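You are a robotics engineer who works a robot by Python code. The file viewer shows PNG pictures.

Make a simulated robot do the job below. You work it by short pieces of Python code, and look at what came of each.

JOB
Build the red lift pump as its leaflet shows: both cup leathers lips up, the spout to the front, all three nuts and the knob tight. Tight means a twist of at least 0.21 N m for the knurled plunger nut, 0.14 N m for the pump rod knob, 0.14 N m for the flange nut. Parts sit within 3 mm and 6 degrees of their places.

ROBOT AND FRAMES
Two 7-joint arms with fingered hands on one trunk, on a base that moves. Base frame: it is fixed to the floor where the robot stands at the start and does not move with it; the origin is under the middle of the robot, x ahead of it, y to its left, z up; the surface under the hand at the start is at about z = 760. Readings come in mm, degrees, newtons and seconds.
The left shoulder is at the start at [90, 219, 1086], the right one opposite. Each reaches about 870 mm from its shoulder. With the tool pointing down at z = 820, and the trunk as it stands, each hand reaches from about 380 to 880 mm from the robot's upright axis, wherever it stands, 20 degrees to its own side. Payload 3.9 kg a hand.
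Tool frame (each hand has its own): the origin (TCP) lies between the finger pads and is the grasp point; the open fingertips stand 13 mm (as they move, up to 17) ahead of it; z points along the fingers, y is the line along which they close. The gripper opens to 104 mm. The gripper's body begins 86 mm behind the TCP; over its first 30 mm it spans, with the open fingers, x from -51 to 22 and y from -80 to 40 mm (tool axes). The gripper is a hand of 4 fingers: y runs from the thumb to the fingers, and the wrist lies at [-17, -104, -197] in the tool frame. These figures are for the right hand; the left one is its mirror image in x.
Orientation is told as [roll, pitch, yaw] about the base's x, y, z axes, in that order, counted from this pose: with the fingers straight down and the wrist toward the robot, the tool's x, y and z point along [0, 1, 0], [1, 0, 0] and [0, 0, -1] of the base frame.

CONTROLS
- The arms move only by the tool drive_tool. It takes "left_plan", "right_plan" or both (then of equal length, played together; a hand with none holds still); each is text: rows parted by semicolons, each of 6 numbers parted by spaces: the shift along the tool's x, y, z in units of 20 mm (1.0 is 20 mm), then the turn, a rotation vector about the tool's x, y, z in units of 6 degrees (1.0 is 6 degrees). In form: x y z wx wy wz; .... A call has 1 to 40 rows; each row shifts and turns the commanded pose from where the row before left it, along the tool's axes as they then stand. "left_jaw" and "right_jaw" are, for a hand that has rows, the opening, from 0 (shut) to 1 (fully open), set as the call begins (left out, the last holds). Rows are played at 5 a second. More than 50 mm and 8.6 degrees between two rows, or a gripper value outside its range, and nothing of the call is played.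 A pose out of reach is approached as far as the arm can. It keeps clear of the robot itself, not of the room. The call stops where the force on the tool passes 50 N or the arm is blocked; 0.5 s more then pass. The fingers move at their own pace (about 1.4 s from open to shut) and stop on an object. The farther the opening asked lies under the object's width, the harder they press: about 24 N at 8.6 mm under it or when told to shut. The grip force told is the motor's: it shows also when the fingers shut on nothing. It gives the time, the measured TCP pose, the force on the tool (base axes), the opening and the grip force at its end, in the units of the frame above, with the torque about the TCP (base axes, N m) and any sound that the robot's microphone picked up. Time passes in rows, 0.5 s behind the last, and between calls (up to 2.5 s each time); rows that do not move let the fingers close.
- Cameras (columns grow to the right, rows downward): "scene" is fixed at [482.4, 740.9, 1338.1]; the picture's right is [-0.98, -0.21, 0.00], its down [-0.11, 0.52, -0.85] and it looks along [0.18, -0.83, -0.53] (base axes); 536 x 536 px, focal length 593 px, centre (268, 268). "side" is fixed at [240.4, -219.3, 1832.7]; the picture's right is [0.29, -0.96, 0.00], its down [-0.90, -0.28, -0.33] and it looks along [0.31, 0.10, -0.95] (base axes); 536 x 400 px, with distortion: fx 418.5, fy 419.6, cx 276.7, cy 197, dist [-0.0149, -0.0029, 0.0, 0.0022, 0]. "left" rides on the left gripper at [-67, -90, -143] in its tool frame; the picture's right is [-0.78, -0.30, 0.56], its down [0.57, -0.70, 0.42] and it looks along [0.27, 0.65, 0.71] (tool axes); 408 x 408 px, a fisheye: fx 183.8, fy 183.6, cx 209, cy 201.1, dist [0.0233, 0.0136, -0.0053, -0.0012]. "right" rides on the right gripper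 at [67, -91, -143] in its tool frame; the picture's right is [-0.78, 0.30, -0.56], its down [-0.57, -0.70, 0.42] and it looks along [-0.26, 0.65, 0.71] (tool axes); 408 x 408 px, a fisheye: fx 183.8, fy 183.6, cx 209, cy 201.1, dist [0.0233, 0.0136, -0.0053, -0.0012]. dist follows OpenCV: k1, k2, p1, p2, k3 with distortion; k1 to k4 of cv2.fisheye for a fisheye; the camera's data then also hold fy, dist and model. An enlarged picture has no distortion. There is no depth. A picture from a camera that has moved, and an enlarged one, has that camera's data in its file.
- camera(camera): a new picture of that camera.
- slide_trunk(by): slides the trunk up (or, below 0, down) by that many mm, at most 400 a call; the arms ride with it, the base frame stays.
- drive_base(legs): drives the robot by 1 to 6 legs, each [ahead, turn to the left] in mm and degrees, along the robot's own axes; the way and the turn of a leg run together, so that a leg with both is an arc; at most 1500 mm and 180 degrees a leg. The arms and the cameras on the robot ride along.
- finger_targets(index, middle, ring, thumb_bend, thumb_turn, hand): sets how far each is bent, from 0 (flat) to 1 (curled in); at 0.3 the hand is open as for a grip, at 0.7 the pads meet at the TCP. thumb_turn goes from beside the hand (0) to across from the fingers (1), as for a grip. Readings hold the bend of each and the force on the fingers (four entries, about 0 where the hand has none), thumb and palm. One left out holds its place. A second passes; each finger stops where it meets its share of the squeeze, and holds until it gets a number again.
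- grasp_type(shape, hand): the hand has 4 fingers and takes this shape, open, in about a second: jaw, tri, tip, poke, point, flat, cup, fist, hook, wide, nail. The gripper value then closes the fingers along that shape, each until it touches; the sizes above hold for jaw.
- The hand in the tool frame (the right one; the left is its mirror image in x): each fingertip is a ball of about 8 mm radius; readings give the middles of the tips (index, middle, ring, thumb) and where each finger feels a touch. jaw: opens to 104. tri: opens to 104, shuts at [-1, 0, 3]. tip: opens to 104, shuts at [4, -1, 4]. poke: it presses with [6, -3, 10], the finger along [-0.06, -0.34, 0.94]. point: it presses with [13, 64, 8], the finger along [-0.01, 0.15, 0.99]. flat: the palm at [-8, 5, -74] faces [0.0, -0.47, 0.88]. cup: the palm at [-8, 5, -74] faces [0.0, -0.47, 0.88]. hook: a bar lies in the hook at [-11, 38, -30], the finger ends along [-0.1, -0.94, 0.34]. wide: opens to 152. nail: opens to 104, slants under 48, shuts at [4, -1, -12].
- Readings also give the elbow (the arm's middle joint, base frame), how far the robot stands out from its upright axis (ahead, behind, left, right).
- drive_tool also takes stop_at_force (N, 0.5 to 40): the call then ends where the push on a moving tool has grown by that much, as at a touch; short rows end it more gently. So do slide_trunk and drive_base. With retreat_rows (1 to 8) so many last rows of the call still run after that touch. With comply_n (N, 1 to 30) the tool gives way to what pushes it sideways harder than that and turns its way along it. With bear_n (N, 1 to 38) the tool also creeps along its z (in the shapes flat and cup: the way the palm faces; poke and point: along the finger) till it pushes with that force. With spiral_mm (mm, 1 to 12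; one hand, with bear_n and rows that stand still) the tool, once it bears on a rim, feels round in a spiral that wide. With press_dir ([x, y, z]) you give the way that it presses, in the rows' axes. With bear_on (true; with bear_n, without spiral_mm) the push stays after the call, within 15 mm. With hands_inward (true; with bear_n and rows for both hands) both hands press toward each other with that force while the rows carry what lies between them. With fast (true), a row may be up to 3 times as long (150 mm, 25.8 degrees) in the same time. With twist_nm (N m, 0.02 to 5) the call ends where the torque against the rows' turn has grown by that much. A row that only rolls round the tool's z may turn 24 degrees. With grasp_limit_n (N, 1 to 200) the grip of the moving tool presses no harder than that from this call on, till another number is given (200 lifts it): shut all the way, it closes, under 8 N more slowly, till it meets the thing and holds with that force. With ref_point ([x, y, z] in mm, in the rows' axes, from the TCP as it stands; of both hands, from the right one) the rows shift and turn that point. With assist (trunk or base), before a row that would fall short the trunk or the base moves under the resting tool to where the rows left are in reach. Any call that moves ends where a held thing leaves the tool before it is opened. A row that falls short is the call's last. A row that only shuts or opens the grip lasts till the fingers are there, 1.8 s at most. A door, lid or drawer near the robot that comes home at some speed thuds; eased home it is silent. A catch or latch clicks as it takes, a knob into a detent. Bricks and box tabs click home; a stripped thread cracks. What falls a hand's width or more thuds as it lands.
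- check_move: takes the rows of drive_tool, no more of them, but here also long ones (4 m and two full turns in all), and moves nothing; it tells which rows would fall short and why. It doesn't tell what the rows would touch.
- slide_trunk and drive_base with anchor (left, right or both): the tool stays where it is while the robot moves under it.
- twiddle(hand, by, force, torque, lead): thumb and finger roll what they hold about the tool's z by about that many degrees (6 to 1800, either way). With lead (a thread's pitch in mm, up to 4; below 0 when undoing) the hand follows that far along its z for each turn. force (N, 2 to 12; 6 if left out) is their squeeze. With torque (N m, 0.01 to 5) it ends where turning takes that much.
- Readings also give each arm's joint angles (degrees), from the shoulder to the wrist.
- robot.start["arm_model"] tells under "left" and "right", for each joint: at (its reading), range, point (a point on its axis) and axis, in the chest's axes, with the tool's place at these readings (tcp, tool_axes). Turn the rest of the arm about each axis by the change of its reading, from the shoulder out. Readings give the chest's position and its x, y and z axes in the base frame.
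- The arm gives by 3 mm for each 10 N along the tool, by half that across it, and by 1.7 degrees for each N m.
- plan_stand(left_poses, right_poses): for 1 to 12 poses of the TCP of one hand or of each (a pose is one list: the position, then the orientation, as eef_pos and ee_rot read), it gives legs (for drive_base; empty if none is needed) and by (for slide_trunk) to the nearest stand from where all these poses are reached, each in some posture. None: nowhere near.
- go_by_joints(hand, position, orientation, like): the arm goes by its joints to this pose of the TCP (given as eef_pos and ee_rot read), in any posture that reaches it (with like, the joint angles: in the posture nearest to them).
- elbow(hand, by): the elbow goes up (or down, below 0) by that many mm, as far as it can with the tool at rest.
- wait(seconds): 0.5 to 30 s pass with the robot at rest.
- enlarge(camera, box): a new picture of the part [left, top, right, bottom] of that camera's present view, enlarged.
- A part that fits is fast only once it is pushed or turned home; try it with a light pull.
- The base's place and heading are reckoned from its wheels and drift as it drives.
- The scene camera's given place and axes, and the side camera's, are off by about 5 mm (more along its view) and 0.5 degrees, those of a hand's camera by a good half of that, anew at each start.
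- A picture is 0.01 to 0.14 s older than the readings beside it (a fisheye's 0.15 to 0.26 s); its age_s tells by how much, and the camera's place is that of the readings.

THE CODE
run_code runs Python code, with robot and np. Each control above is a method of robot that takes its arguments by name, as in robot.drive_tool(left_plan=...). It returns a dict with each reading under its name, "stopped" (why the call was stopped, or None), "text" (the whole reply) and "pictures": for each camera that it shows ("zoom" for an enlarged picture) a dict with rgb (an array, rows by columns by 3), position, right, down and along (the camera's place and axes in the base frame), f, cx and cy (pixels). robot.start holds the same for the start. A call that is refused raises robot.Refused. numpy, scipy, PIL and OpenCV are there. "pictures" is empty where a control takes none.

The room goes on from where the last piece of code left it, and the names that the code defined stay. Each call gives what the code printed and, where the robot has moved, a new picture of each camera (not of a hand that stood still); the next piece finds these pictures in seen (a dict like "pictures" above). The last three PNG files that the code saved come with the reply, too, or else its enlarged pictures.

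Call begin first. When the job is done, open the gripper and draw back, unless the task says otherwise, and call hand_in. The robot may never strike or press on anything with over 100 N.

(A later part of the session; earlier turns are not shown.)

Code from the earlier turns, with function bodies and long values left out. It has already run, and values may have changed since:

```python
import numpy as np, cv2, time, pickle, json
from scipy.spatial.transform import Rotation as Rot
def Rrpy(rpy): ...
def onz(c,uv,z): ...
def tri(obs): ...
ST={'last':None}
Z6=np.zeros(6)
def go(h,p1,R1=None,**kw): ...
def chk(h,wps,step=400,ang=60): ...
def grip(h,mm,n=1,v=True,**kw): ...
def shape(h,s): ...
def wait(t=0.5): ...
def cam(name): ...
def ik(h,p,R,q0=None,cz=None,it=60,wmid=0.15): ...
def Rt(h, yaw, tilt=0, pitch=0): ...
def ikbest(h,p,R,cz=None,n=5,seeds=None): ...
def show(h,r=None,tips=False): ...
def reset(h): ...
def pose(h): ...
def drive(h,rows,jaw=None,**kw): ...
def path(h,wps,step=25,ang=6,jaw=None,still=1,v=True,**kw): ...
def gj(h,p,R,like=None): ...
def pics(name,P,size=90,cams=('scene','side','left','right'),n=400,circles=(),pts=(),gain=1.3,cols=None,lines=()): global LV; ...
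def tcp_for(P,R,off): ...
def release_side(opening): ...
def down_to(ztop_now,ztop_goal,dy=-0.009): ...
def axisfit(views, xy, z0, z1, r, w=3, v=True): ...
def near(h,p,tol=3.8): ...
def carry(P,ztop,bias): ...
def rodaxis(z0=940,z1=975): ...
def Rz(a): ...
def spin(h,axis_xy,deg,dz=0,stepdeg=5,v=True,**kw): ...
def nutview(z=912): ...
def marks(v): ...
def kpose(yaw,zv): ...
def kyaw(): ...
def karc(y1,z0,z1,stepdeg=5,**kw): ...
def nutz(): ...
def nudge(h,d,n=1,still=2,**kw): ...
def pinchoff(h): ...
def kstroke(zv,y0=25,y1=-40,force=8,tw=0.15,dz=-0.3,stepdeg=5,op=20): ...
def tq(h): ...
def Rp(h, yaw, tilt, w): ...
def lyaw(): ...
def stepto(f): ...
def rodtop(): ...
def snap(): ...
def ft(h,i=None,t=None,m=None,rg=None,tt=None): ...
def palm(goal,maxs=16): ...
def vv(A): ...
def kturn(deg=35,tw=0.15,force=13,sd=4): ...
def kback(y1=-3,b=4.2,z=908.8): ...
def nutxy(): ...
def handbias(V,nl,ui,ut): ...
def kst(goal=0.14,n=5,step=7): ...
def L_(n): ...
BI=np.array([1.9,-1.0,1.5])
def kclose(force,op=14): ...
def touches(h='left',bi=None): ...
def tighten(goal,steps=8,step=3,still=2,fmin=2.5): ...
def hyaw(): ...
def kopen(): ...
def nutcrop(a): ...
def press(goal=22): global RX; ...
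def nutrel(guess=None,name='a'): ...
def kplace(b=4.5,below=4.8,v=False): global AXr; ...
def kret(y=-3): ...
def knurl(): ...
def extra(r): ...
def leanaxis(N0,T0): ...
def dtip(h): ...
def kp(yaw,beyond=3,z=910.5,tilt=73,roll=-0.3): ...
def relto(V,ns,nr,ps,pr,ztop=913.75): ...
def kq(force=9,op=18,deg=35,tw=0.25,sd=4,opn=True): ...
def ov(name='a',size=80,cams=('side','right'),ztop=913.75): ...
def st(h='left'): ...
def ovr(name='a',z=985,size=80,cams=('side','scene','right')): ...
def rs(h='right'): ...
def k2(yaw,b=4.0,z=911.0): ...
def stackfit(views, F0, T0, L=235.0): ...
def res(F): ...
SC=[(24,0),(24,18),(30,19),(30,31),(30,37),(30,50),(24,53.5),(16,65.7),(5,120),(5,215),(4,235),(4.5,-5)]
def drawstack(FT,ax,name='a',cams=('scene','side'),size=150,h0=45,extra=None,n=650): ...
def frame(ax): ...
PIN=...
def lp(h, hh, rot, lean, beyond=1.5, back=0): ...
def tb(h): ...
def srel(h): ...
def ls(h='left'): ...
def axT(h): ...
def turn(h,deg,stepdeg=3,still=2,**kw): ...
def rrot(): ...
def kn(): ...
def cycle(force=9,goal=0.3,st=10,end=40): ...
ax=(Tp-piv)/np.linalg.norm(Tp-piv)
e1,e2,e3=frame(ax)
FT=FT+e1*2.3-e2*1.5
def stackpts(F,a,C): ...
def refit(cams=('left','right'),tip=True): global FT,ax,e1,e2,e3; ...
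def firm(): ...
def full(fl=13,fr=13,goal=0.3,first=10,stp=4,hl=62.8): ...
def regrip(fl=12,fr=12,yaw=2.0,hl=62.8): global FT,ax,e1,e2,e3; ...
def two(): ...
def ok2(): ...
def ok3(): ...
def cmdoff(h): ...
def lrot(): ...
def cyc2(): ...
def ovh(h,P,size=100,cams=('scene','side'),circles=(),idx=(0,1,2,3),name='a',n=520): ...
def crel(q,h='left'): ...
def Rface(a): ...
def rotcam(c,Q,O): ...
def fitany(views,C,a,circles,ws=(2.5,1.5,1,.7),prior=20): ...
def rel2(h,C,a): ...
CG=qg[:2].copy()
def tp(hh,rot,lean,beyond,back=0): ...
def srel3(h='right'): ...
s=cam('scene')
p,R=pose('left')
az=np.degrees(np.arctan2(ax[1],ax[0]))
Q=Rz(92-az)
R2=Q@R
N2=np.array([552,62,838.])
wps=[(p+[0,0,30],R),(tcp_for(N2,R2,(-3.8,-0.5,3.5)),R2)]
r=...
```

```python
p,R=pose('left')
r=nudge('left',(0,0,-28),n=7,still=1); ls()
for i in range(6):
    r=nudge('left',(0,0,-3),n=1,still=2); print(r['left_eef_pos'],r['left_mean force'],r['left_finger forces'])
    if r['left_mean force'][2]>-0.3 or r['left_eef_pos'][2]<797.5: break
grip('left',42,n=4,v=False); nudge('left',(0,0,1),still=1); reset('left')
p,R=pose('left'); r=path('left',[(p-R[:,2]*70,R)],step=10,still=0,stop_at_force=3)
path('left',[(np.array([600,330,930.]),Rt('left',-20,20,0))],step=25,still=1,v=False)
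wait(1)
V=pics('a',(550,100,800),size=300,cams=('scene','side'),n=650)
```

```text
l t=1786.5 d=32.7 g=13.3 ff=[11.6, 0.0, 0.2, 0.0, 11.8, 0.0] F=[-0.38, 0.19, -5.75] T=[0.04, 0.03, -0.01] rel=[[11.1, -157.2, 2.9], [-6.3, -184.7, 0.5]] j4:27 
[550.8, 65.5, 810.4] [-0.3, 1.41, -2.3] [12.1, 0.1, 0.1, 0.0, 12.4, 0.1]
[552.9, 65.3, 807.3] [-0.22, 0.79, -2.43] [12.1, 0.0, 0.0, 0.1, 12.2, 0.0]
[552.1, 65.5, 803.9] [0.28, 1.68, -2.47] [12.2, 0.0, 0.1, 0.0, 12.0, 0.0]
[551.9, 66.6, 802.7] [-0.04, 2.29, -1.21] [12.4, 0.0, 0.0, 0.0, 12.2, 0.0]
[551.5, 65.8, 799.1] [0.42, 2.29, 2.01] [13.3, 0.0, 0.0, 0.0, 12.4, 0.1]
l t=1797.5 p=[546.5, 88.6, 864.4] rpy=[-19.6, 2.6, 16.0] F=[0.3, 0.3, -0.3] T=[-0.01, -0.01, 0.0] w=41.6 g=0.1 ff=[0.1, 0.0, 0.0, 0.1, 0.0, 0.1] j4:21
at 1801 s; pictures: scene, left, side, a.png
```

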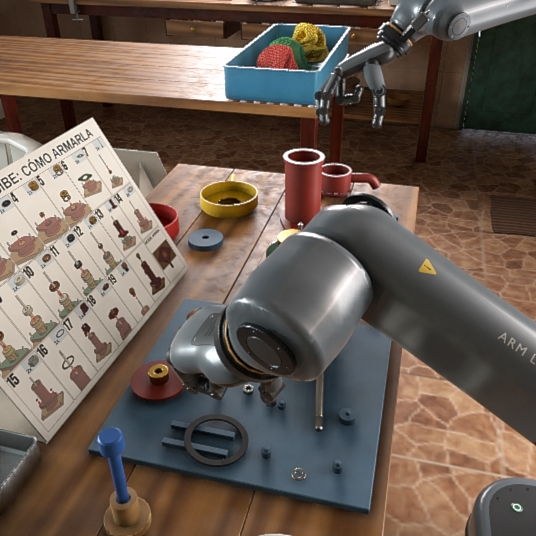

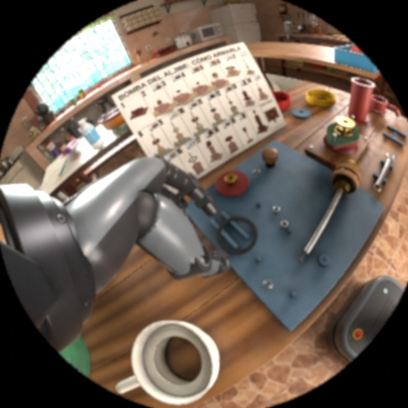

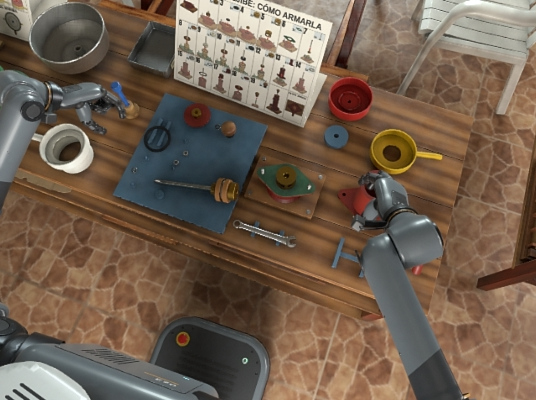

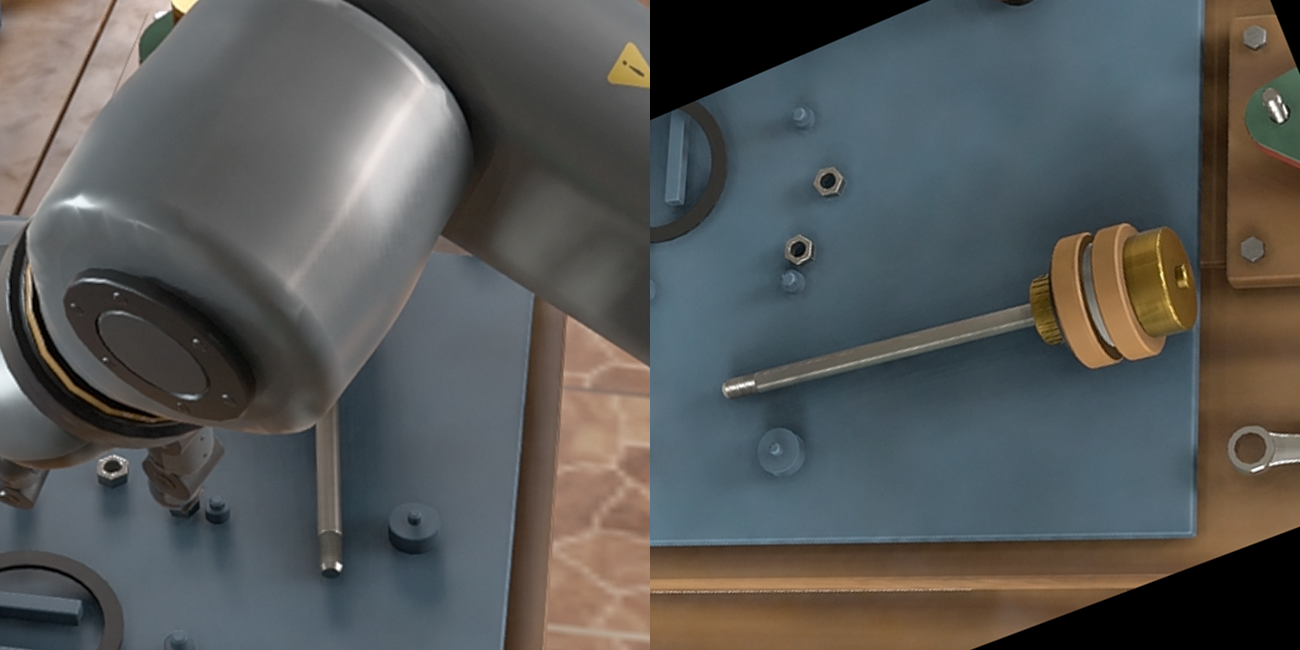

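```python
import inspect
import dis
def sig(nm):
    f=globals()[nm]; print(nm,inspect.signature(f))
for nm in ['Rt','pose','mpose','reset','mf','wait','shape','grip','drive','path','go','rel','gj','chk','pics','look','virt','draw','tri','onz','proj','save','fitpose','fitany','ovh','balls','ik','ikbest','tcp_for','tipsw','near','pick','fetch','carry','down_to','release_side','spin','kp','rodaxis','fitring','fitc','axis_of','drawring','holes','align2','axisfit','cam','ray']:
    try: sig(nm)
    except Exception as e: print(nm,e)
reset('left'); reset('right')
show('left'); show('right')
print(chk('left',[(np.array([520,380,950.]),Rt('left',-20,20,0))]))
```

```text
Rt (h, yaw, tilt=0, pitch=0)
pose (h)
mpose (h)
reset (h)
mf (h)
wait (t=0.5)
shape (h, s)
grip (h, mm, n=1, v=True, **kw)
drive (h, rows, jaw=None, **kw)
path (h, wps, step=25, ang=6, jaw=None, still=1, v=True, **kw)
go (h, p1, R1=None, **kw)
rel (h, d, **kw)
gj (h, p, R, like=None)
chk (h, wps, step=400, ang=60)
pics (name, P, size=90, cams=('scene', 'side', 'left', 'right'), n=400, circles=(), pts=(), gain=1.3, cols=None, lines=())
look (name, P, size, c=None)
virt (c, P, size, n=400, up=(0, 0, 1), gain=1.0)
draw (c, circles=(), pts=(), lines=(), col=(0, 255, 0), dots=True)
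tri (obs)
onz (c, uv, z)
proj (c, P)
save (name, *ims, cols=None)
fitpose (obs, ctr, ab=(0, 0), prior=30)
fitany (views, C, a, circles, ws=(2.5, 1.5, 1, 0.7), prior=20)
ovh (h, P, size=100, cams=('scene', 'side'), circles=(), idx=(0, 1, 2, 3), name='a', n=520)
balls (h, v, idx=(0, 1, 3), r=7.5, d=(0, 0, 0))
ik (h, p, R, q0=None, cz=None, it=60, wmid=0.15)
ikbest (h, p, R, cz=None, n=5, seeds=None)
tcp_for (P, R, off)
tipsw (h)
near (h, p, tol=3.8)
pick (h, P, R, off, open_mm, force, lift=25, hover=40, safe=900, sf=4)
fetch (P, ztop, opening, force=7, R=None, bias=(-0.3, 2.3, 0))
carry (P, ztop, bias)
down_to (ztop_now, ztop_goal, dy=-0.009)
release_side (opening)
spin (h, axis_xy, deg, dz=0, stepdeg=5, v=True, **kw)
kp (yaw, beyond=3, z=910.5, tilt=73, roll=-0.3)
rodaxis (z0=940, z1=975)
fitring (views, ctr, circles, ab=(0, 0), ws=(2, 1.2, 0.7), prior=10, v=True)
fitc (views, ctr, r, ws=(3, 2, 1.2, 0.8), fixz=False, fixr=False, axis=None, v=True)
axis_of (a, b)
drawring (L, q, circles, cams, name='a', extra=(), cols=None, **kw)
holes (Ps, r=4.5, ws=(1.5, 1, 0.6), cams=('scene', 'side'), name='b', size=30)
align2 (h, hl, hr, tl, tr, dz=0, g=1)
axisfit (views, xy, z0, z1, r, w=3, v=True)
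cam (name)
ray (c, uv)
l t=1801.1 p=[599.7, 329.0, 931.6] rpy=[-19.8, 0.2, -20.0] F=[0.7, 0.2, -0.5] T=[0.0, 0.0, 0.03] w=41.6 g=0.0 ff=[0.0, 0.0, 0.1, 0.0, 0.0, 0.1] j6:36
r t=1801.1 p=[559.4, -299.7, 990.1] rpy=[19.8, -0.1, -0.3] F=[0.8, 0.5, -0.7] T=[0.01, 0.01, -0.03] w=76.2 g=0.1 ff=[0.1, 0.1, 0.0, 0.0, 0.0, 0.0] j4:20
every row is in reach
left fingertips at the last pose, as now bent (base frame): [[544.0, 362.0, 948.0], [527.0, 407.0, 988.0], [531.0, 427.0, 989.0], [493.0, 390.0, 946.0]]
at 1801 s; pictures: scene, side
```

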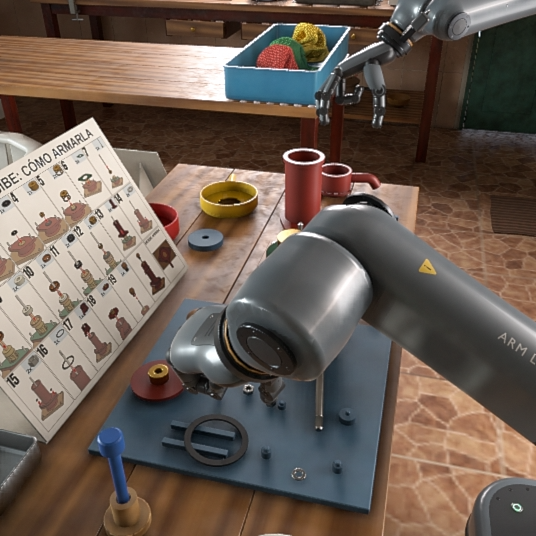

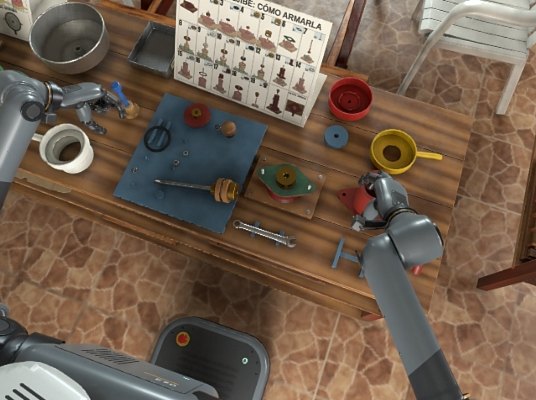

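```python
print(ST['last'].get('left_elbow'), ST['last'].get('right_elbow'))
wp=[(np.array([500,330,950.]),Rt('left',-10,20,0)),(np.array([400,330,930.]),Rt('left',0,20,0))]
print(chk('left',wp))
r=path('left',wp)
print(ST['last'].get('left_elbow'))
```

```text
[199.0, 448.4, 997.2] [124.3, -501.9, 1205.3]
every row is in reach
left fingertips at the last pose, as now bent (base frame): [[429.0, 321.0, 929.0], [398.0, 357.0, 969.0], [394.0, 378.0, 970.0], [371.0, 330.0, 926.0]]
l t=1804.1 p=[401.5, 331.7, 929.1] rpy=[-20.1, -0.1, -0.2] F=[0.4, 1.0, 0.3] T=[-0.03, -0.04, -0.03] w=41.6 g=0.0 ff=[0.0, 0.0, 0.0, 0.0, 0.0, 0.0] j4:0
[-46.8, 492.2, 1095.6]
at 1804 s; pictures: scene, left, side
```

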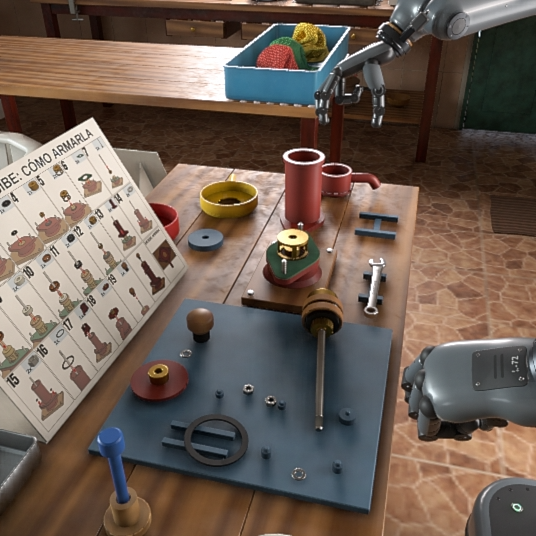

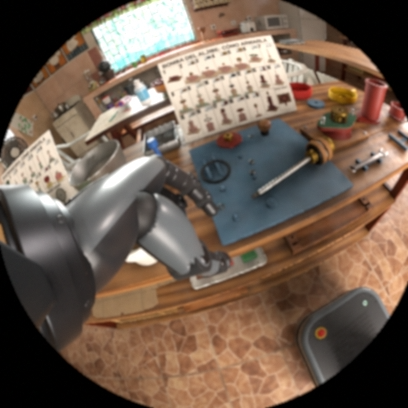

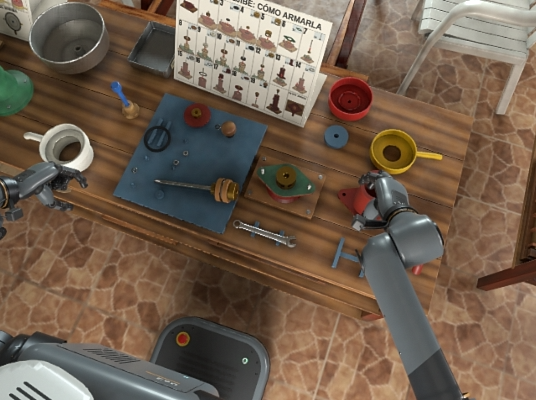

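```python
cs=cam('scene'); cd=cam('side')
tipP=tri([(cs,(319,428)),(cd,(156,182))]); print(tipP)
FT=np.array([570,0,808.]); T0=np.array(tipP[0] if isinstance(tipP,tuple) else tipP,float)
ax=(T0-FT)/np.linalg.norm(T0-FT); FT=T0-ax*234; e1,e2,e3=frame(ax); print(FT,ax)
refit(('scene','side')); refit(('scene','side'))
drawstack(FT,ax,size=170,h0=60)
print(SC)
```

```text
(array([532.67, 215.8 , 769.98]), [2.04, 2.04])
[571.97 -11.38 810.  ] [-0.17  0.97 -0.17]
refit [ 4.4 -1.  -0. ] [570.3  -7.3 809.3] [-0.17  0.97 -0.17]
refit [ 8.9 -5.2  3.5] [561.3   0.2 807.7] [-0.11  0.98 -0.17]
[(24, 0), (24, 18), (30, 19), (30, 31), (30, 37), (30, 50), (24, 53.5), (16, 65.7), (5, 120), (5, 215), (4, 235), (4.5, -5)]
at 1804 s; pictures: a.png
```

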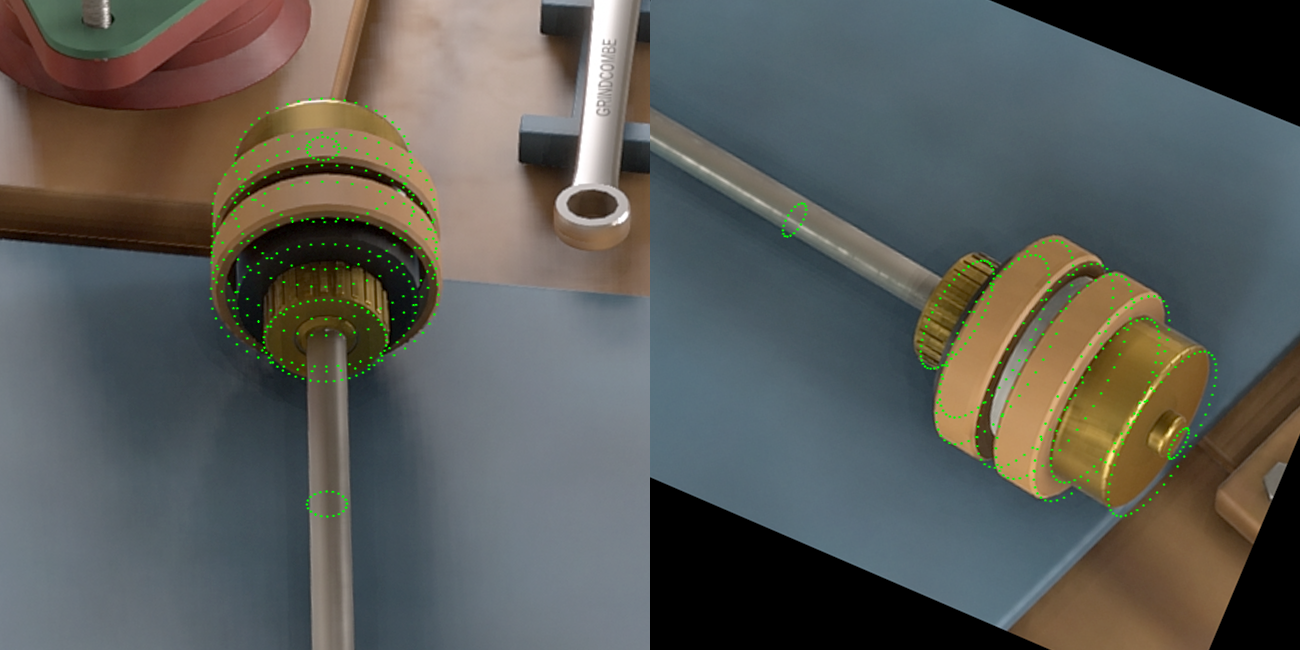

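```python
a=np.array([ax[0],ax[1],0]); a/=np.linalg.norm(a); ax=a*np.sqrt(1-.139**2)+np.array([0,0,-.139]); FT=np.array([FT[0],FT[1]+3,809.8]); e1,e2,e3=frame(ax)
refit(('scene','side')); refit(('scene','side'))
print(FT+ax*234, onz(cs,(319,428),777.5), onz(cd,(156,182),777.5))
drawstack(FT,ax,size=300,h0=110,n=750)
```

```text
refit [-1.2 -0.9  0.3] [560.4   1.9 810. ] [-0.1   0.98 -0.14]
refit [-0.  -0.   0.1] [560.3   1.9 810. ] [-0.1   0.98 -0.14]
[536.34 232.38 777.44] [530.02 223.42 777.5 ] [532.67 212.61 777.5 ]
at 1804 s; pictures: a.png
```

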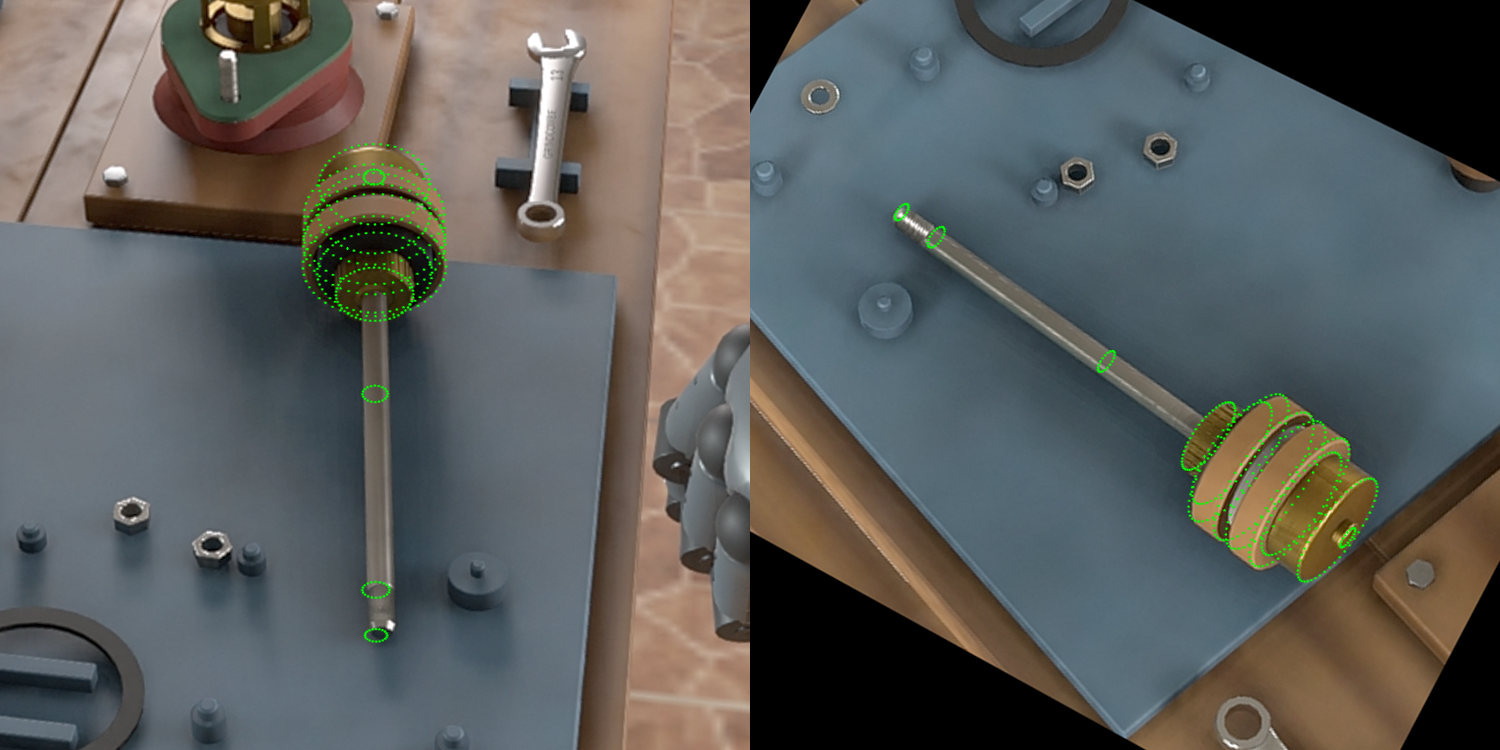

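```python
ax=Rz(0.5)@ax; e1,e2,e3=frame(ax)
PIN['right']=(np.array([8.8,19.5,4.2]),np.array([-1.2,-20.5,2.8]))
offp=(PIN['right'][0]+PIN['right'][1])/2
HH=61.; LEAN=22
p0,R0=lp('right',HH,0,LEAN,3); pH,RH=lp('right',HH,0,LEAN,3,back=70)
print(p0.round(1),Rrpy.__name__ if 0 else '',pH.round(1)); 
Pp=p0+R0@offp
def tipup(th,P,yaw=0):
    Q=Rz(yaw)@Rot.from_rotvec(e2*np.radians(th+8)).as_matrix(); R=Q@R0
    return P-R@offp,R,Q@e1
print(tipup(90,Pp)[2].round(3))
def zgeo(th,hh=HH,b=3):
    t=np.radians(th); pts=[(30,49),(30,21),(24,0),(4.5,-5)]
    return 773.3+max((hh-h)*np.sin(t)+(r-b)*np.cos(t) for r,h in pts)
print(Pp+BI,[round(zgeo(t),1) for t in (-8,0,10,20,30,40,50,60,75,90)])
wps=[(np.array([560,-150,990.]),RH),(pH+[0,0,60],RH),(pH,RH),(p0,R0)]
for th in (20,50): wps.append(tipup(th,np.r_[Pp[:2],zgeo(th)])[:2])
wps.append(tipup(90,np.r_[Pp[:2],930])[:2])
wps.append(tipup(90,np.r_[600,-30,930],-25)[:2])
wps.append(tipup(90,np.r_[CG[:2],930],-40)[:2])
wps.append(tipup(90,np.r_[CG[:2],908],-40)[:2])
print(chk('right',wps))
q=None
for p,R in wps:
    try:
        o=ikbest('right',p,R); print(np.round(p),o if not isinstance(o,tuple) else [np.round(x,0) for x in o])
    except Exception as e: print(e)
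print(ST['last']['right_joints'] if 'right_joints' in ST['last'] else [k for k in ST['last']])
```

```text
[551.3  60.9 801.9]  [547.4  95.7 862.6]
[ 0. -0.  1.]
[553.57  61.5  798.52] [np.float64(798.4), np.float64(800.3), np.float64(806.8), np.float64(813.9), np.float64(822.0), np.float64(828.6), np.float64(833.5), np.float64(836.6), np.float64(837.7), np.float64(839.3)]
every row is in reach
right fingertips at the last pose, as now bent (base frame): [[665.0, -140.0, 904.0], [656.0, -144.0, 884.0], [578.0, -157.0, 900.0], [591.0, -84.0, 914.0]]
[ 560. -150.  990.] [(26.994075647422378, array([ 110.04,   58.73,  -97.46,  108.4 , -119.02,   88.01, -109.76]), array([ 311.16, -353.69, 1274.72])), (13.027584451569979, array([  86.36,   60.36,  -84.3 ,  125.91,   44.78, -101.97,   79.74]), array([ 320.18, -388.8 , 1183.71])), (10.89914596479123, array([  82.15,   59.42,  -80.12,  125.53,   42.49, -104.1 ,   77.65]), array([ 321.5 , -390.27, 1166.76])), (9.90575651694158, array([  30.98,   -7.75,  -20.98,  107.95,  -42.65, -105.09,    5.23]), array([ 236.43, -157.15,  890.75]))]
[547.  96. 923.] [(26.814700130507703, array([ 116.07,    7.72, -103.61,   68.32, -104.44,   88.19,  -99.96]), array([ 342.82, -106.67, 1241.82])), (11.765180659806731, array([  99.1 ,   12.12,  -94.13,   89.53,   57.48, -103.23,   94.45]), array([ 371.74, -150.35, 1171.91])), (7.935193066931589, array([  93.69,   11.68,  -89.73,   88.76,   51.24, -107.06,   91.42]), array([ 374.17, -156.03, 1145.93])), (2.589959454684873, array([  49.48,  -15.55,  -47.99,   72.75,  -26.27, -112.41,   45.96]), array([273.88, -93.35, 950.32]))]
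[547.  96. 863.] [(26.336134617596624, array([ 109.46,    3.34, -105.4 ,   65.08, -109.15,   86.59,  -96.74]), array([ 349.62,  -97.07, 1201.87])), (7.609293264186022, array([  44.62,  -14.23,  -52.39,   69.61,  -26.  , -107.39,   51.49]), array([ 261.55, -103.29,  932.13])), (5.376480445077092, array([  77.06,    6.45,  -84.71,   82.39,   32.09, -109.62,   85.35]), array([ 361.48, -156.43, 1058.01])), (2.9150143548921648, array([  69.24,    3.63,  -77.91,   80.  ,   20.34, -112.08,   78.18]), array([ 347.27, -154.11, 1021.31]))]
[551.  61. 802.] [(27.777617026908022, array([ 102.25,    4.78, -108.4 ,   67.44, -115.51,   83.93,  -92.36]), array([ 361.48, -115.04, 1168.87])), (11.887348996762354, array([ 34.92, -11.11, -51.93,  70.57, -32.19, -99.95,  51.81]), array([ 235.63, -126.78,  900.45])), (7.772318338579581, array([  51.79,    2.7 ,  -71.27,   77.4 ,   -1.06, -107.23,   69.41]), array([ 305.86, -172.91,  948.27])), (7.443329747846548, array([  56.4 ,    5.23,  -75.91,   79.11,    6.45, -107.56,   74.2 ]), array([ 321.12, -179.37,  966.43]))]
[552.  59. 818.] [(39.68270141497912, array([  93.41,   28.29,  -95.09,   88.1 , -124.32,   70.82,  -82.2 ]), array([ 378.74, -237.4 , 1167.  ])), (21.06361986021001, array([ 29.78,  -0.58, -46.83,  93.11, -13.71, -93.94,  59.64]), array([ 230.71, -183.74,  881.51])), (20.933460839500896, array([ 50.48,  20.26, -67.22,  99.75,  14.54, -94.07,  85.14]), array([ 316.24, -261.12,  960.05])), (20.07338153550782, array([ 46.73,  17.49, -63.69,  98.76,  10.27, -94.93,  81.11]), array([ 303.86, -252.56,  942.84]))]
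[552.  57. 835.] [(33.97895068514015, array([ 31.29,  23.45, -48.79, 110.02,  16.37, -74.75,  82.4 ]), array([ 247.07, -300.83,  903.01])), (33.41990744654095, array([ 34.12,  26.93, -51.79, 110.58,  18.53, -73.24,  86.23]), array([ 257.91, -314.01,  916.72])), (32.707541353123304, array([ 22.6 ,   9.71, -39.26, 107.81,   7.57, -78.76,  68.38]), array([ 207.64, -243.27,  866.92])), (30.785764278722922, array([  64.56,   44.98,  -68.28,   99.95, -133.21,   56.04,  -86.65]), array([ 334.86, -355.89, 1067.48]))]
[552.  58. 928.] [(42.62296146802997, array([  32.78,   43.4 ,  -37.23,  101.38, -110.52,   35.22, -109.67]), array([ 244.72, -390.86,  957.98])), (26.504573382970165, array([ 15.16,  12.38, -24.89, 117.5 ,  37.2 , -60.76,  71.94]), array([ 175.67, -267.06,  856.14])), (25.968899648839354, array([ 18.16,  21.45, -29.69, 118.03,  39.41, -54.65,  79.26]), array([ 190.28, -307.64,  872.25])), (25.603498531896378, array([ 21.29,  28.76, -34.19, 118.4 ,  40.46, -49.3 ,  85.65]), array([ 203.5 , -338.19,  891.37]))]
[598. -34. 928.] [(24.23427052424549, array([  8.63,   9.72, -21.24, 119.77,  12.84, -58.4 ,  88.12]), array([ 142.5 , -258.44,  844.73])), (24.011819421131733, array([  9.96,  16.02, -24.01, 119.99,  13.51, -56.17,  94.38]), array([ 149.44, -287.88,  851.97])), (23.915214791708692, array([ 10.74,  19.15, -25.46, 120.08,  13.73, -55.01,  97.58]), array([ 153.27, -302.17,  856.91])), (23.58278961819282, array([ 19.98,  42.44, -39.2 , 120.42,  12.05, -45.53, 124.33]), array([ 189.69, -396.31,  922.5 ])), (22.159114655380563, array([  21.49,   43.26,  -22.65,  111.21, -141.84,   44.24,  -79.87]), array([ 198.97, -403.53,  934.51]))]
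[ 626. -116.  928.] [(25.430211077603843, array([  6.97,   8.27, -15.51, 118.57,   2.15, -58.17,  95.39]), array([ 134.66, -254.49,  842.44])), (25.288913212761983, array([  7.46,  13.  , -17.56, 118.71,   2.7 , -57.26, 100.18]), array([ 137.31, -276.91,  846.52])), (25.23650456748848, array([  7.69,  14.82, -18.35, 118.76,   2.88, -56.89, 102.04]), array([ 138.5 , -285.44,  848.62])), (24.79190730735911, array([ 11.44,  32.83, -26.98, 119.21,   3.75, -52.89, 121.16]), array([ 154.99, -364.59,  884.82])), (11.322237254286932, array([  17.5 ,   46.73,  -16.88,  113.73, -152.68,   48.88,  -66.11]), array([ 179.14, -420.78,  940.28]))]
[ 626. -116.  906.] [(27.369003377468346, array([  5.02,   7.91, -15.99, 116.63,   1.55, -54.49,  94.94]), array([ 124.37, -253.02,  840.23])), (27.28645315325619, array([  5.52,  12.29, -17.98, 116.71,   1.78, -53.66,  99.59]), array([ 126.98, -273.82,  843.76])), (27.261857118337176, array([  5.71,  13.68, -18.62, 116.74,   1.84, -53.39, 101.07]), array([ 127.93, -280.32,  845.22])), (27.030211186128213, array([  9.26,  30.4 , -26.96, 116.97,   1.68, -49.93, 119.68]), array([ 144.31, -354.73,  875.99])), (9.380897094697218, array([  13.69,   41.18,  -14.71,  112.12, -154.62,   47.13,  -71.57]), array([ 164.99, -402.75,  916.08]))]
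['stopped', 'text', 'clock', 'left_eef_pos', 'left_ee_rot', 'left_contact_force', 'left_torque', 'left_gripper_width', 'left_finger_force', 'left_shape', 'left_bend', 'left_finger forces', 'left_fingertips', 'left_joint angles', 'left_elbow', 'right_eef_pos', 'right_ee_rot', 'right_contact_force', 'right_torque', 'right_gripper_width', 'right_finger_force', 'right_shape', 'right_bend', 'right_finger forces', 'right_fingertips', 'right_joint angles', 'right_elbow', 'trunk travel left (down, up)', 'robot x, y, heading', 'stands out', 'chest position', 'chest axes', 'arm_model', 'left_mean force', 'right_mean force', "right joints allow a turn about the tool's z of", 'right hand out of reach, approached as far as the arm can', "left joints allow a turn about the tool's z of", 'left hand out of reach, approached as far as the arm can', 'left_touch', 'stopped in row 5 (left hand)', 'stopped in row 12 (left hand)', 'stopped in row 9 (left hand)', 'right_touch', 'stopped in row 22 (left hand)', 'stopped in row 16 (left hand)', 'stopped in row 4 (right hand)', 'stopped in row 8 (right hand)', 'stopped in row 7 (right hand)', 'stopped in row 3 (left hand)', 'stopped in row 6 (right hand)', 'stopped in row 3 (right hand)', 'stopped in row 2 (right hand)', 'stops so far', 'stopped in row 1 (right hand)', 'stopped in row 7 (left hand)', 'right_still pressing with', 'stopped in row 10 (right hand)', 'stopped in row 4 (left hand)']
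at 1804 s; pictures: scene, side
```

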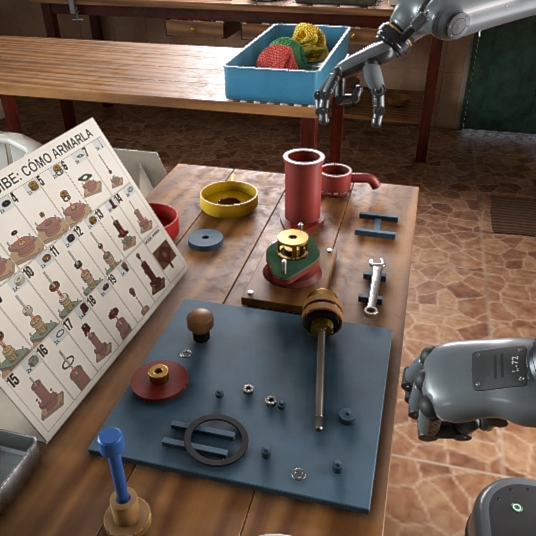

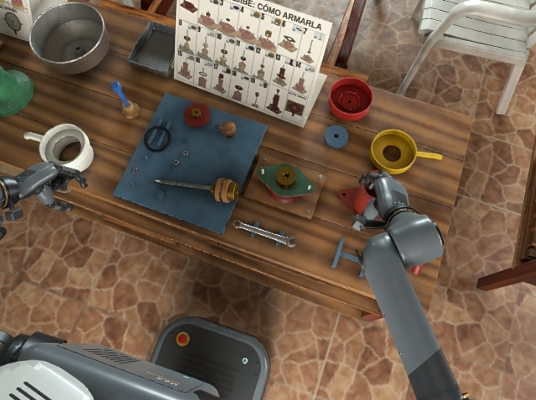

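```python
q=np.array(ST['last']['right_joint angles']); print(q)
print([j['range'] for j in robot.start['arm_model']['right']['joints']] if 'joints' in robot.start['arm_model']['right'] else robot.start['arm_model']['right'].keys())
def trace(h,wps,q=None,n=5,cz=None):
    q=np.array(ST['last'][h+'_joint angles']) if q is None else np.array(q,float); p,R=pose(h) if 1 else None
    for k,(p1,R1) in enumerate(wps):
        rv=Rot.from_matrix(R1@R.T).as_rotvec()
        for i in range(1,n+1):
            o=ik(h,p+(p1-p)*i/n,Rot.from_rotvec(rv*i/n).as_matrix()@R,q,cz)
            q=o[0]
        print(np.round(p1),[np.round(x,0) for x in o]); p,R=p1,R1
print(ik('right',*wps[0],q))
trace('right',wps)
```

```text
[ 41.8 104.1 -41.9 123.5  91.3 -40.8  47. ]
dict_keys(['at', 'range', 'point', 'axis', 'slides', 'tcp', 'tool_axes'])
(array([ 95.99,  61.47, -93.9 , 126.56,  49.37, -96.99,  83.96]), np.float64(2.9621267652671827e-13), 17.436536951669197, array([ 315.97, -382.02, 1220.27]))
[ 560. -150.  990.] [array([101.,  62., -99., 127.,  51., -94.,  86.]), np.float64(0.0), np.float64(17.0), array([ 313., -377., 1238.])]
[547.  96. 923.] [array([ 115.,   10., -107.,   91.,   74.,  -90.,  100.]), np.float64(0.0), np.float64(25.0), array([ 349., -121., 1240.])]
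[547.  96. 863.] [array([ 106.,    7., -108.,   87.,   67.,  -91.,  103.]), np.float64(0.0), np.float64(24.0), array([ 360., -118., 1190.])]
[551.  61. 802.] [array([  93.,   10., -108.,   88.,   54.,  -93.,  103.]), np.float64(0.0), np.float64(22.0), array([ 373., -153., 1131.])]
[552.  59. 818.] [array([ 73.,  30., -88., 104.,  34., -85., 105.]), np.float64(0.0), np.float64(30.0), array([ 365., -276., 1068.])]
[552.  57. 835.] [array([ 41.,  34., -59., 112.,  23., -69.,  95.]), np.float64(0.0), np.float64(32.0), array([ 281., -338.,  952.])]
[552.  58. 928.] [array([ 21.,  27., -33., 118.,  40., -51.,  84.]), np.float64(0.0), np.float64(26.0), array([ 200., -331.,  886.])]
[598. -34. 928.] [array([ 10.,  17., -24., 120.,  14., -56.,  95.]), np.float64(0.0), np.float64(24.0), array([ 150., -291.,  853.])]
[ 626. -116.  928.] [array([  7.,  13., -18., 119.,   3., -57., 100.]), np.float64(0.0), np.float64(25.0), array([ 137., -277.,  846.])]
[ 626. -116.  906.] [array([  6.,  13., -18., 117.,   2., -54., 100.]), np.float64(0.0), np.float64(27.0), array([ 127., -275.,  844.])]
at 1804 s; pictures: none, as the robot has not moved
```

```python
shape('right','tip'); grip('right',50,grasp_limit_n=13)
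reset('right')
path('right',wps[:3],step=30)
p1,R1=lp('right',HH,0,LEAN,3,back=25)
go('right',p1,R1,step=15,stop_at_force=8)
show('right',tips=True); print(srel('right'))
drawstack(FT,ax,cams=('scene','side','right'),size=130,h0=55,extra=tb('right'),n=520)
```

```text
r t=1807.0 p=[559.3, -298.9, 989.6] rpy=[19.8, -0.1, -0.3] F=[-0.3, 1.2, 0.0] T=[0.03, 0.0, 0.0] w=50.2 g=0.0 ff=[0.0, 0.0, 0.0, 0.0, 0.0, 0.0] j4:21
   tips=[[9.3, 31.8, 4.3], [-11.3, -3.9, -45.7], [-30.8, -6.2, -54.2], [0.4, -33.9, 3.2]] bend=[0.51, 0.93, 0.95, 0.51, 1.0]
r t=1810.9 p=[480.7, 98.2, 1073.8] rpy=[0.2, -3.3, 1.1] F=[0.3, -0.1, 0.4] T=[0.0, -0.02, -0.02] w=50.1 g=0.0 ff=[0.0, 0.0, 0.1, 0.0, 0.0, 0.1] j6:17
r t=1821.7 p=[508.0, 206.1, 836.7] rpy=[-0.7, 0.1, 2.0] F=[-0.5, -0.3, 0.1] T=[0.01, 0.0, 0.01] w=50.1 g=0.0 ff=[0.0, 0.0, 0.0, 0.1, 0.1, 0.0] j2:32
r t=1821.7 p=[508.0, 206.1, 836.7] rpy=[-0.7, 0.1, 2.0] F=[-0.5, -0.3, 0.1] T=[0.01, 0.0, 0.01] w=50.1 g=0.0 ff=[0.0, 0.0, 0.0, 0.1, 0.1, 0.0] j2:32
   tips=[[9.3, 31.8, 4.3], [-11.3, -3.9, -45.7], [-30.8, -6.2, -54.2], [0.4, -33.9, 3.2]] bend=[0.51, 0.93, 0.95, 0.51, 1.0]
[[202.8, 5.9, 53.4], [206.8, -60.2, 49.5]]
at 1822 s; pictures: scene, right, side, a.png
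```

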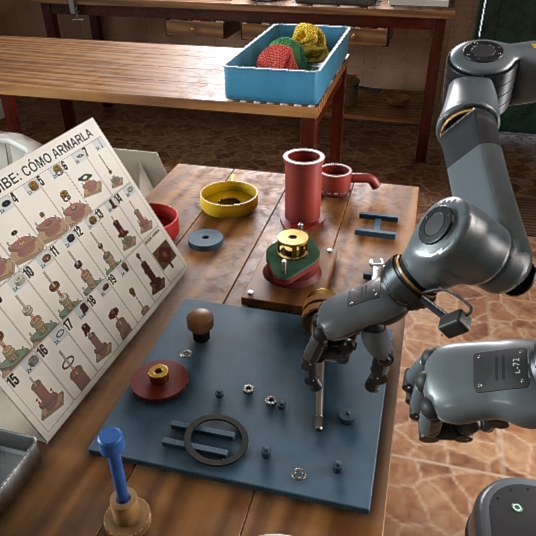

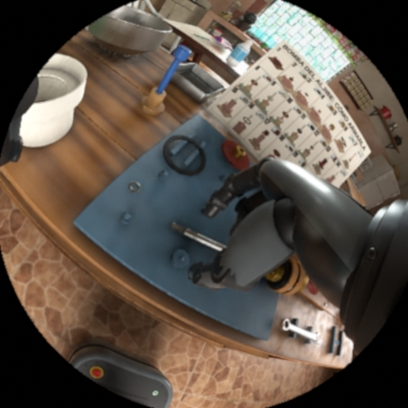

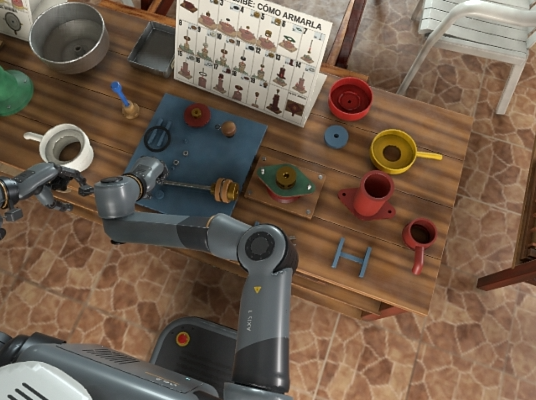

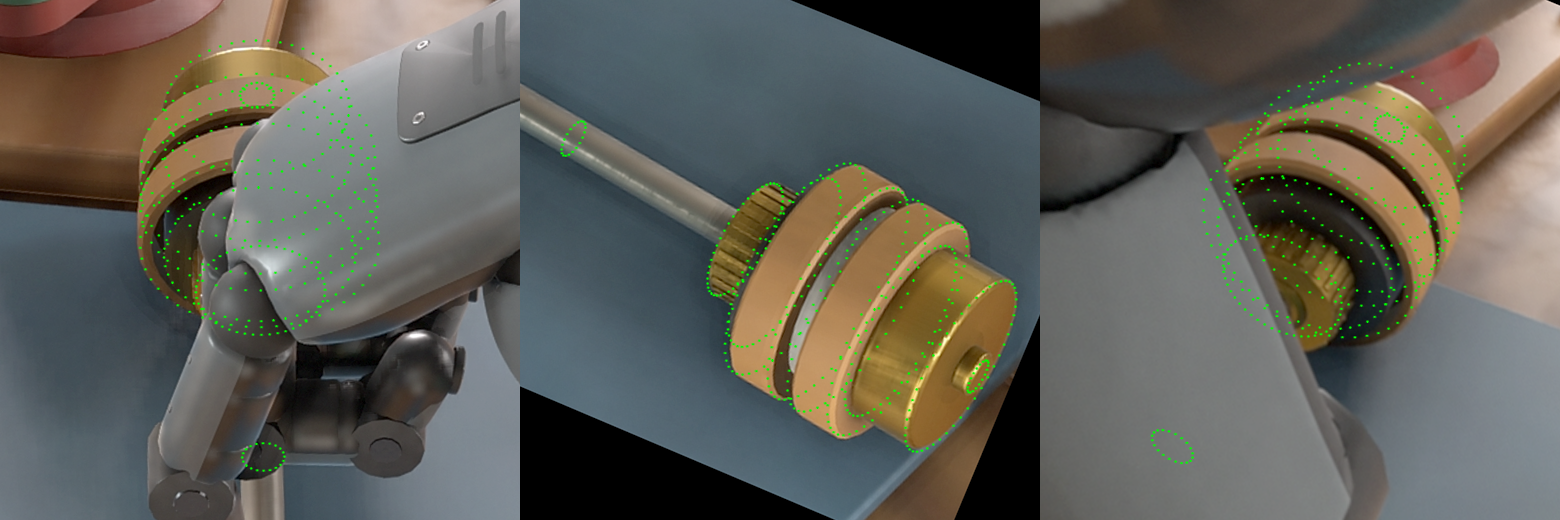

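```python
import types
def gnames(code):
    s=set(i.argval for i in dis.get_instructions(code) if i.opname=='LOAD_GLOBAL')
    for c in code.co_consts:
        if isinstance(c,types.CodeType): s|=gnames(c)
    return s
used={}
for k_,f_ in list(globals().items()):
    if isinstance(f_,types.FunctionType) and f_.__globals__ is globals():
        for n_ in gnames(f_.__code__):
            if n_ in globals() and not callable(globals()[n_]) and not isinstance(globals()[n_],types.ModuleType): used.setdefault(n_,[]).append(k_)
for k_,v_ in used.items(): print(k_,v_[:8])
print(R0.round(3))
```

```text
R0 ['Rrpy', 'rpyR', 'tipup']
ST ['upd', 'show', 'st', 'fk', 'ik', 'tipsw', 'margin', 'P_']
EST ['pose', 'gj', 'reset', 'filt']
robot ['drive', 'chk', 'shape', 'wait', 'cam', 'look_raw', 'gj', 'ft']
Z6 ['path', 'fine', 'grip', 'nudge', 'press']
WH ['look_raw']
TG ['collect']
VIEWS ['collect', 'refix']
RX ['kp', 'fetch', 'carry', 'rodaxis', 'nutview', 'marks', 'nutz', 'pinchoff']
offk ['kp']
BI ['kp', 'tp', 'touches', 'nutrel', 'ov', 'ovr', 'lp', 'tb']
nt ['poses']
RR0 ['poses']
NI ['poses']
C0 ['poses']
J ['epi']
DB ['epi']
DA ['epi']
I ['epi']
CAL ['fix']
FV ['best']
PV ['refix']
ZV ['refix']
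ci ['cres']
ti ['cres']
nx ['cres']
DD ['cres']
AM ['fk', 'ik', 'margin']
QN ['ikbest', 'gj']
LV ['pics']
offs ['tp']
e2 ['tp', 'refit', 'regrip', 'cyc2', 'srel3', 'tipup']
e3 ['tp', 'srel3']
FT ['tp', 'lp', 'srel', 'axT', 'turn', 'kn', 'refit', 'regrip']
e1 ['tp', 'axT', 'turn', 'rrot', 'kn', 'refit', 'lrot', 'srel3']
TR ['leaf', 'cell']
BR ['leaf', 'cell']
BL ['leaf', 'cell']
Rl ['fetch']
offl ['fetch']
AXr ['kpose', 'tighten', 'kturn', 'kst', 'kopen', 'kq', 'kret']
offr ['kpose']
H1 ['stepto']
H0 ['stepto']
oH ['stepto']
KNOWN ['_extra']
Rh ['press']
oP ['press']
fd ['press']
NC ['nutrel']
obs ['res']
Tp ['res']
V ['res']
SC ['drawstack']
PIN ['lp']
ax ['lp', 'srel', 'refit', 'regrip', 'full']
LN ['rrot', 'regrip']
offp ['tipup']
[[ 0.15  0.98  0.09]
 [ 0.87 -0.08 -0.49]
 [-0.48  0.15 -0.87]]
at 1822 s; pictures: none, as the robot has not moved
```

```python
RP0=R0.copy(); R0=np.array([[0,1,0],[1,0,0],[0,0,-1.]])
def tipup(th,P,yaw=0):
    Q=Rz(yaw)@Rot.from_rotvec(e2*np.radians(th+8)).as_matrix(); R=Q@RP0
    return P-R@offp,R,Q@e1
_drive0=drive
def drive(h,rows,jaw=None,**kw):
    assert np.allclose(R0,[[0,1,0],[1,0,0],[0,0,-1]]) and np.allclose(Z6,0), 'constant overwritten'
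    return _drive0(h,rows,jaw,**kw)
reset('right'); reset('left'); print(pose('right')[1].round(2), pose('right')[0])
print(chk('right',[(np.array([530,160,880.]),RH),(pH,RH)]))
path('right',[(np.array([530,160,880.]),RH),(pH,RH)],step=20)
print(pH.round(1),srel('right'))
```

```text
[[-0.03  1.   -0.  ]
 [ 1.    0.03 -0.01]
 [-0.01 -0.   -1.  ]] [508.  206.1 836.7]
every row is in reach
right fingertips at the last pose, as now bent (base frame): [[581.0, 99.0, 859.0], [539.0, 108.0, 907.0], [532.0, 96.0, 922.0], [515.0, 97.0, 855.0]]
r t=1824.3 p=[547.4, 96.8, 862.0] rpy=[-28.6, -8.5, -4.6] F=[0.6, 0.8, 0.5] T=[0.0, 0.0, -0.01] w=50.1 g=0.0 ff=[0.0, 0.0, 0.0, 0.0, 0.0, 0.0] j6:16
[547.4  95.7 862.6] [[85.8, 32.8, 62.9], [92.0, -33.1, 59.1]]
at 1824 s; pictures: scene, right, side
```

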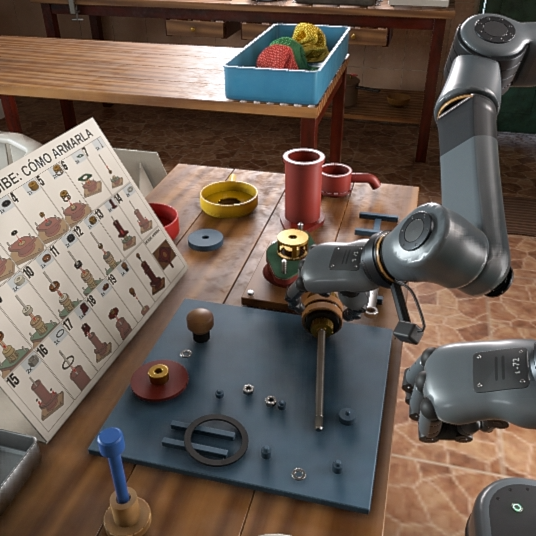

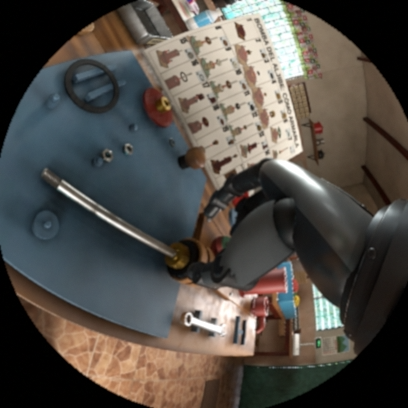

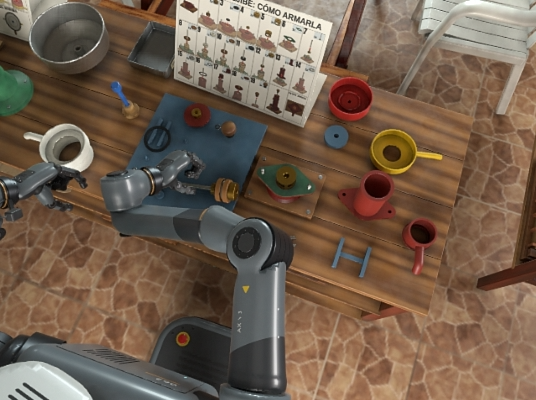

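```python
grip('right',42,v=False)
p1,R1=lp('right',HH+1,0,LEAN,3,back=20)
go('right',p1,R1,step=15,stop_at_force=8)
print(srel('right'))
p1,R1=lp('right',HH,0,LEAN,3)
go('right',p1,R1,step=6,stop_at_force=5,still=2)
print(srel('right')); show('right',tips=True)
drawstack(FT,ax,cams=('scene','side','right'),size=110,h0=55,extra=tb('right'),n=520)
```

```text
r t=1827.9 p=[551.2, 71.4, 818.7] rpy=[-28.7, -8.6, -5.0] F=[-0.2, 0.2, -0.4] T=[-0.01, 0.01, -0.02] w=41.5 g=0.0 ff=[0.0, 0.1, 0.0, 0.1, 0.0, 0.0] j6:18
[[68.2, 28.1, 16.9], [72.8, -28.8, 14.0]]
r t=1829.3 p=[552.1, 59.5, 801.0] rpy=[-28.7, -8.6, -5.0] F=[1.0, 0.0, 0.5] T=[0.0, -0.01, 0.0] w=41.5 g=0.0 ff=[0.0, 0.0, 0.0, 0.0, 0.1, 0.1] j6:19
[[59.5, 27.8, -1.8], [64.0, -29.1, -4.8]]
r t=1829.3 p=[552.1, 59.5, 801.0] rpy=[-28.7, -8.6, -5.0] F=[1.0, 0.0, 0.5] T=[0.0, -0.01, 0.0] w=41.5 g=0.0 ff=[0.0, 0.0, 0.0, 0.0, 0.1, 0.1] j6:19
   tips=[[9.0, 26.7, 3.4], [-11.3, -3.9, -45.7], [-30.8, -6.2, -54.2], [0.3, -29.8, 2.5]] bend=[0.55, 0.93, 0.95, 0.55, 1.0]
at 1829 s; pictures: scene, right, side, a.png
```

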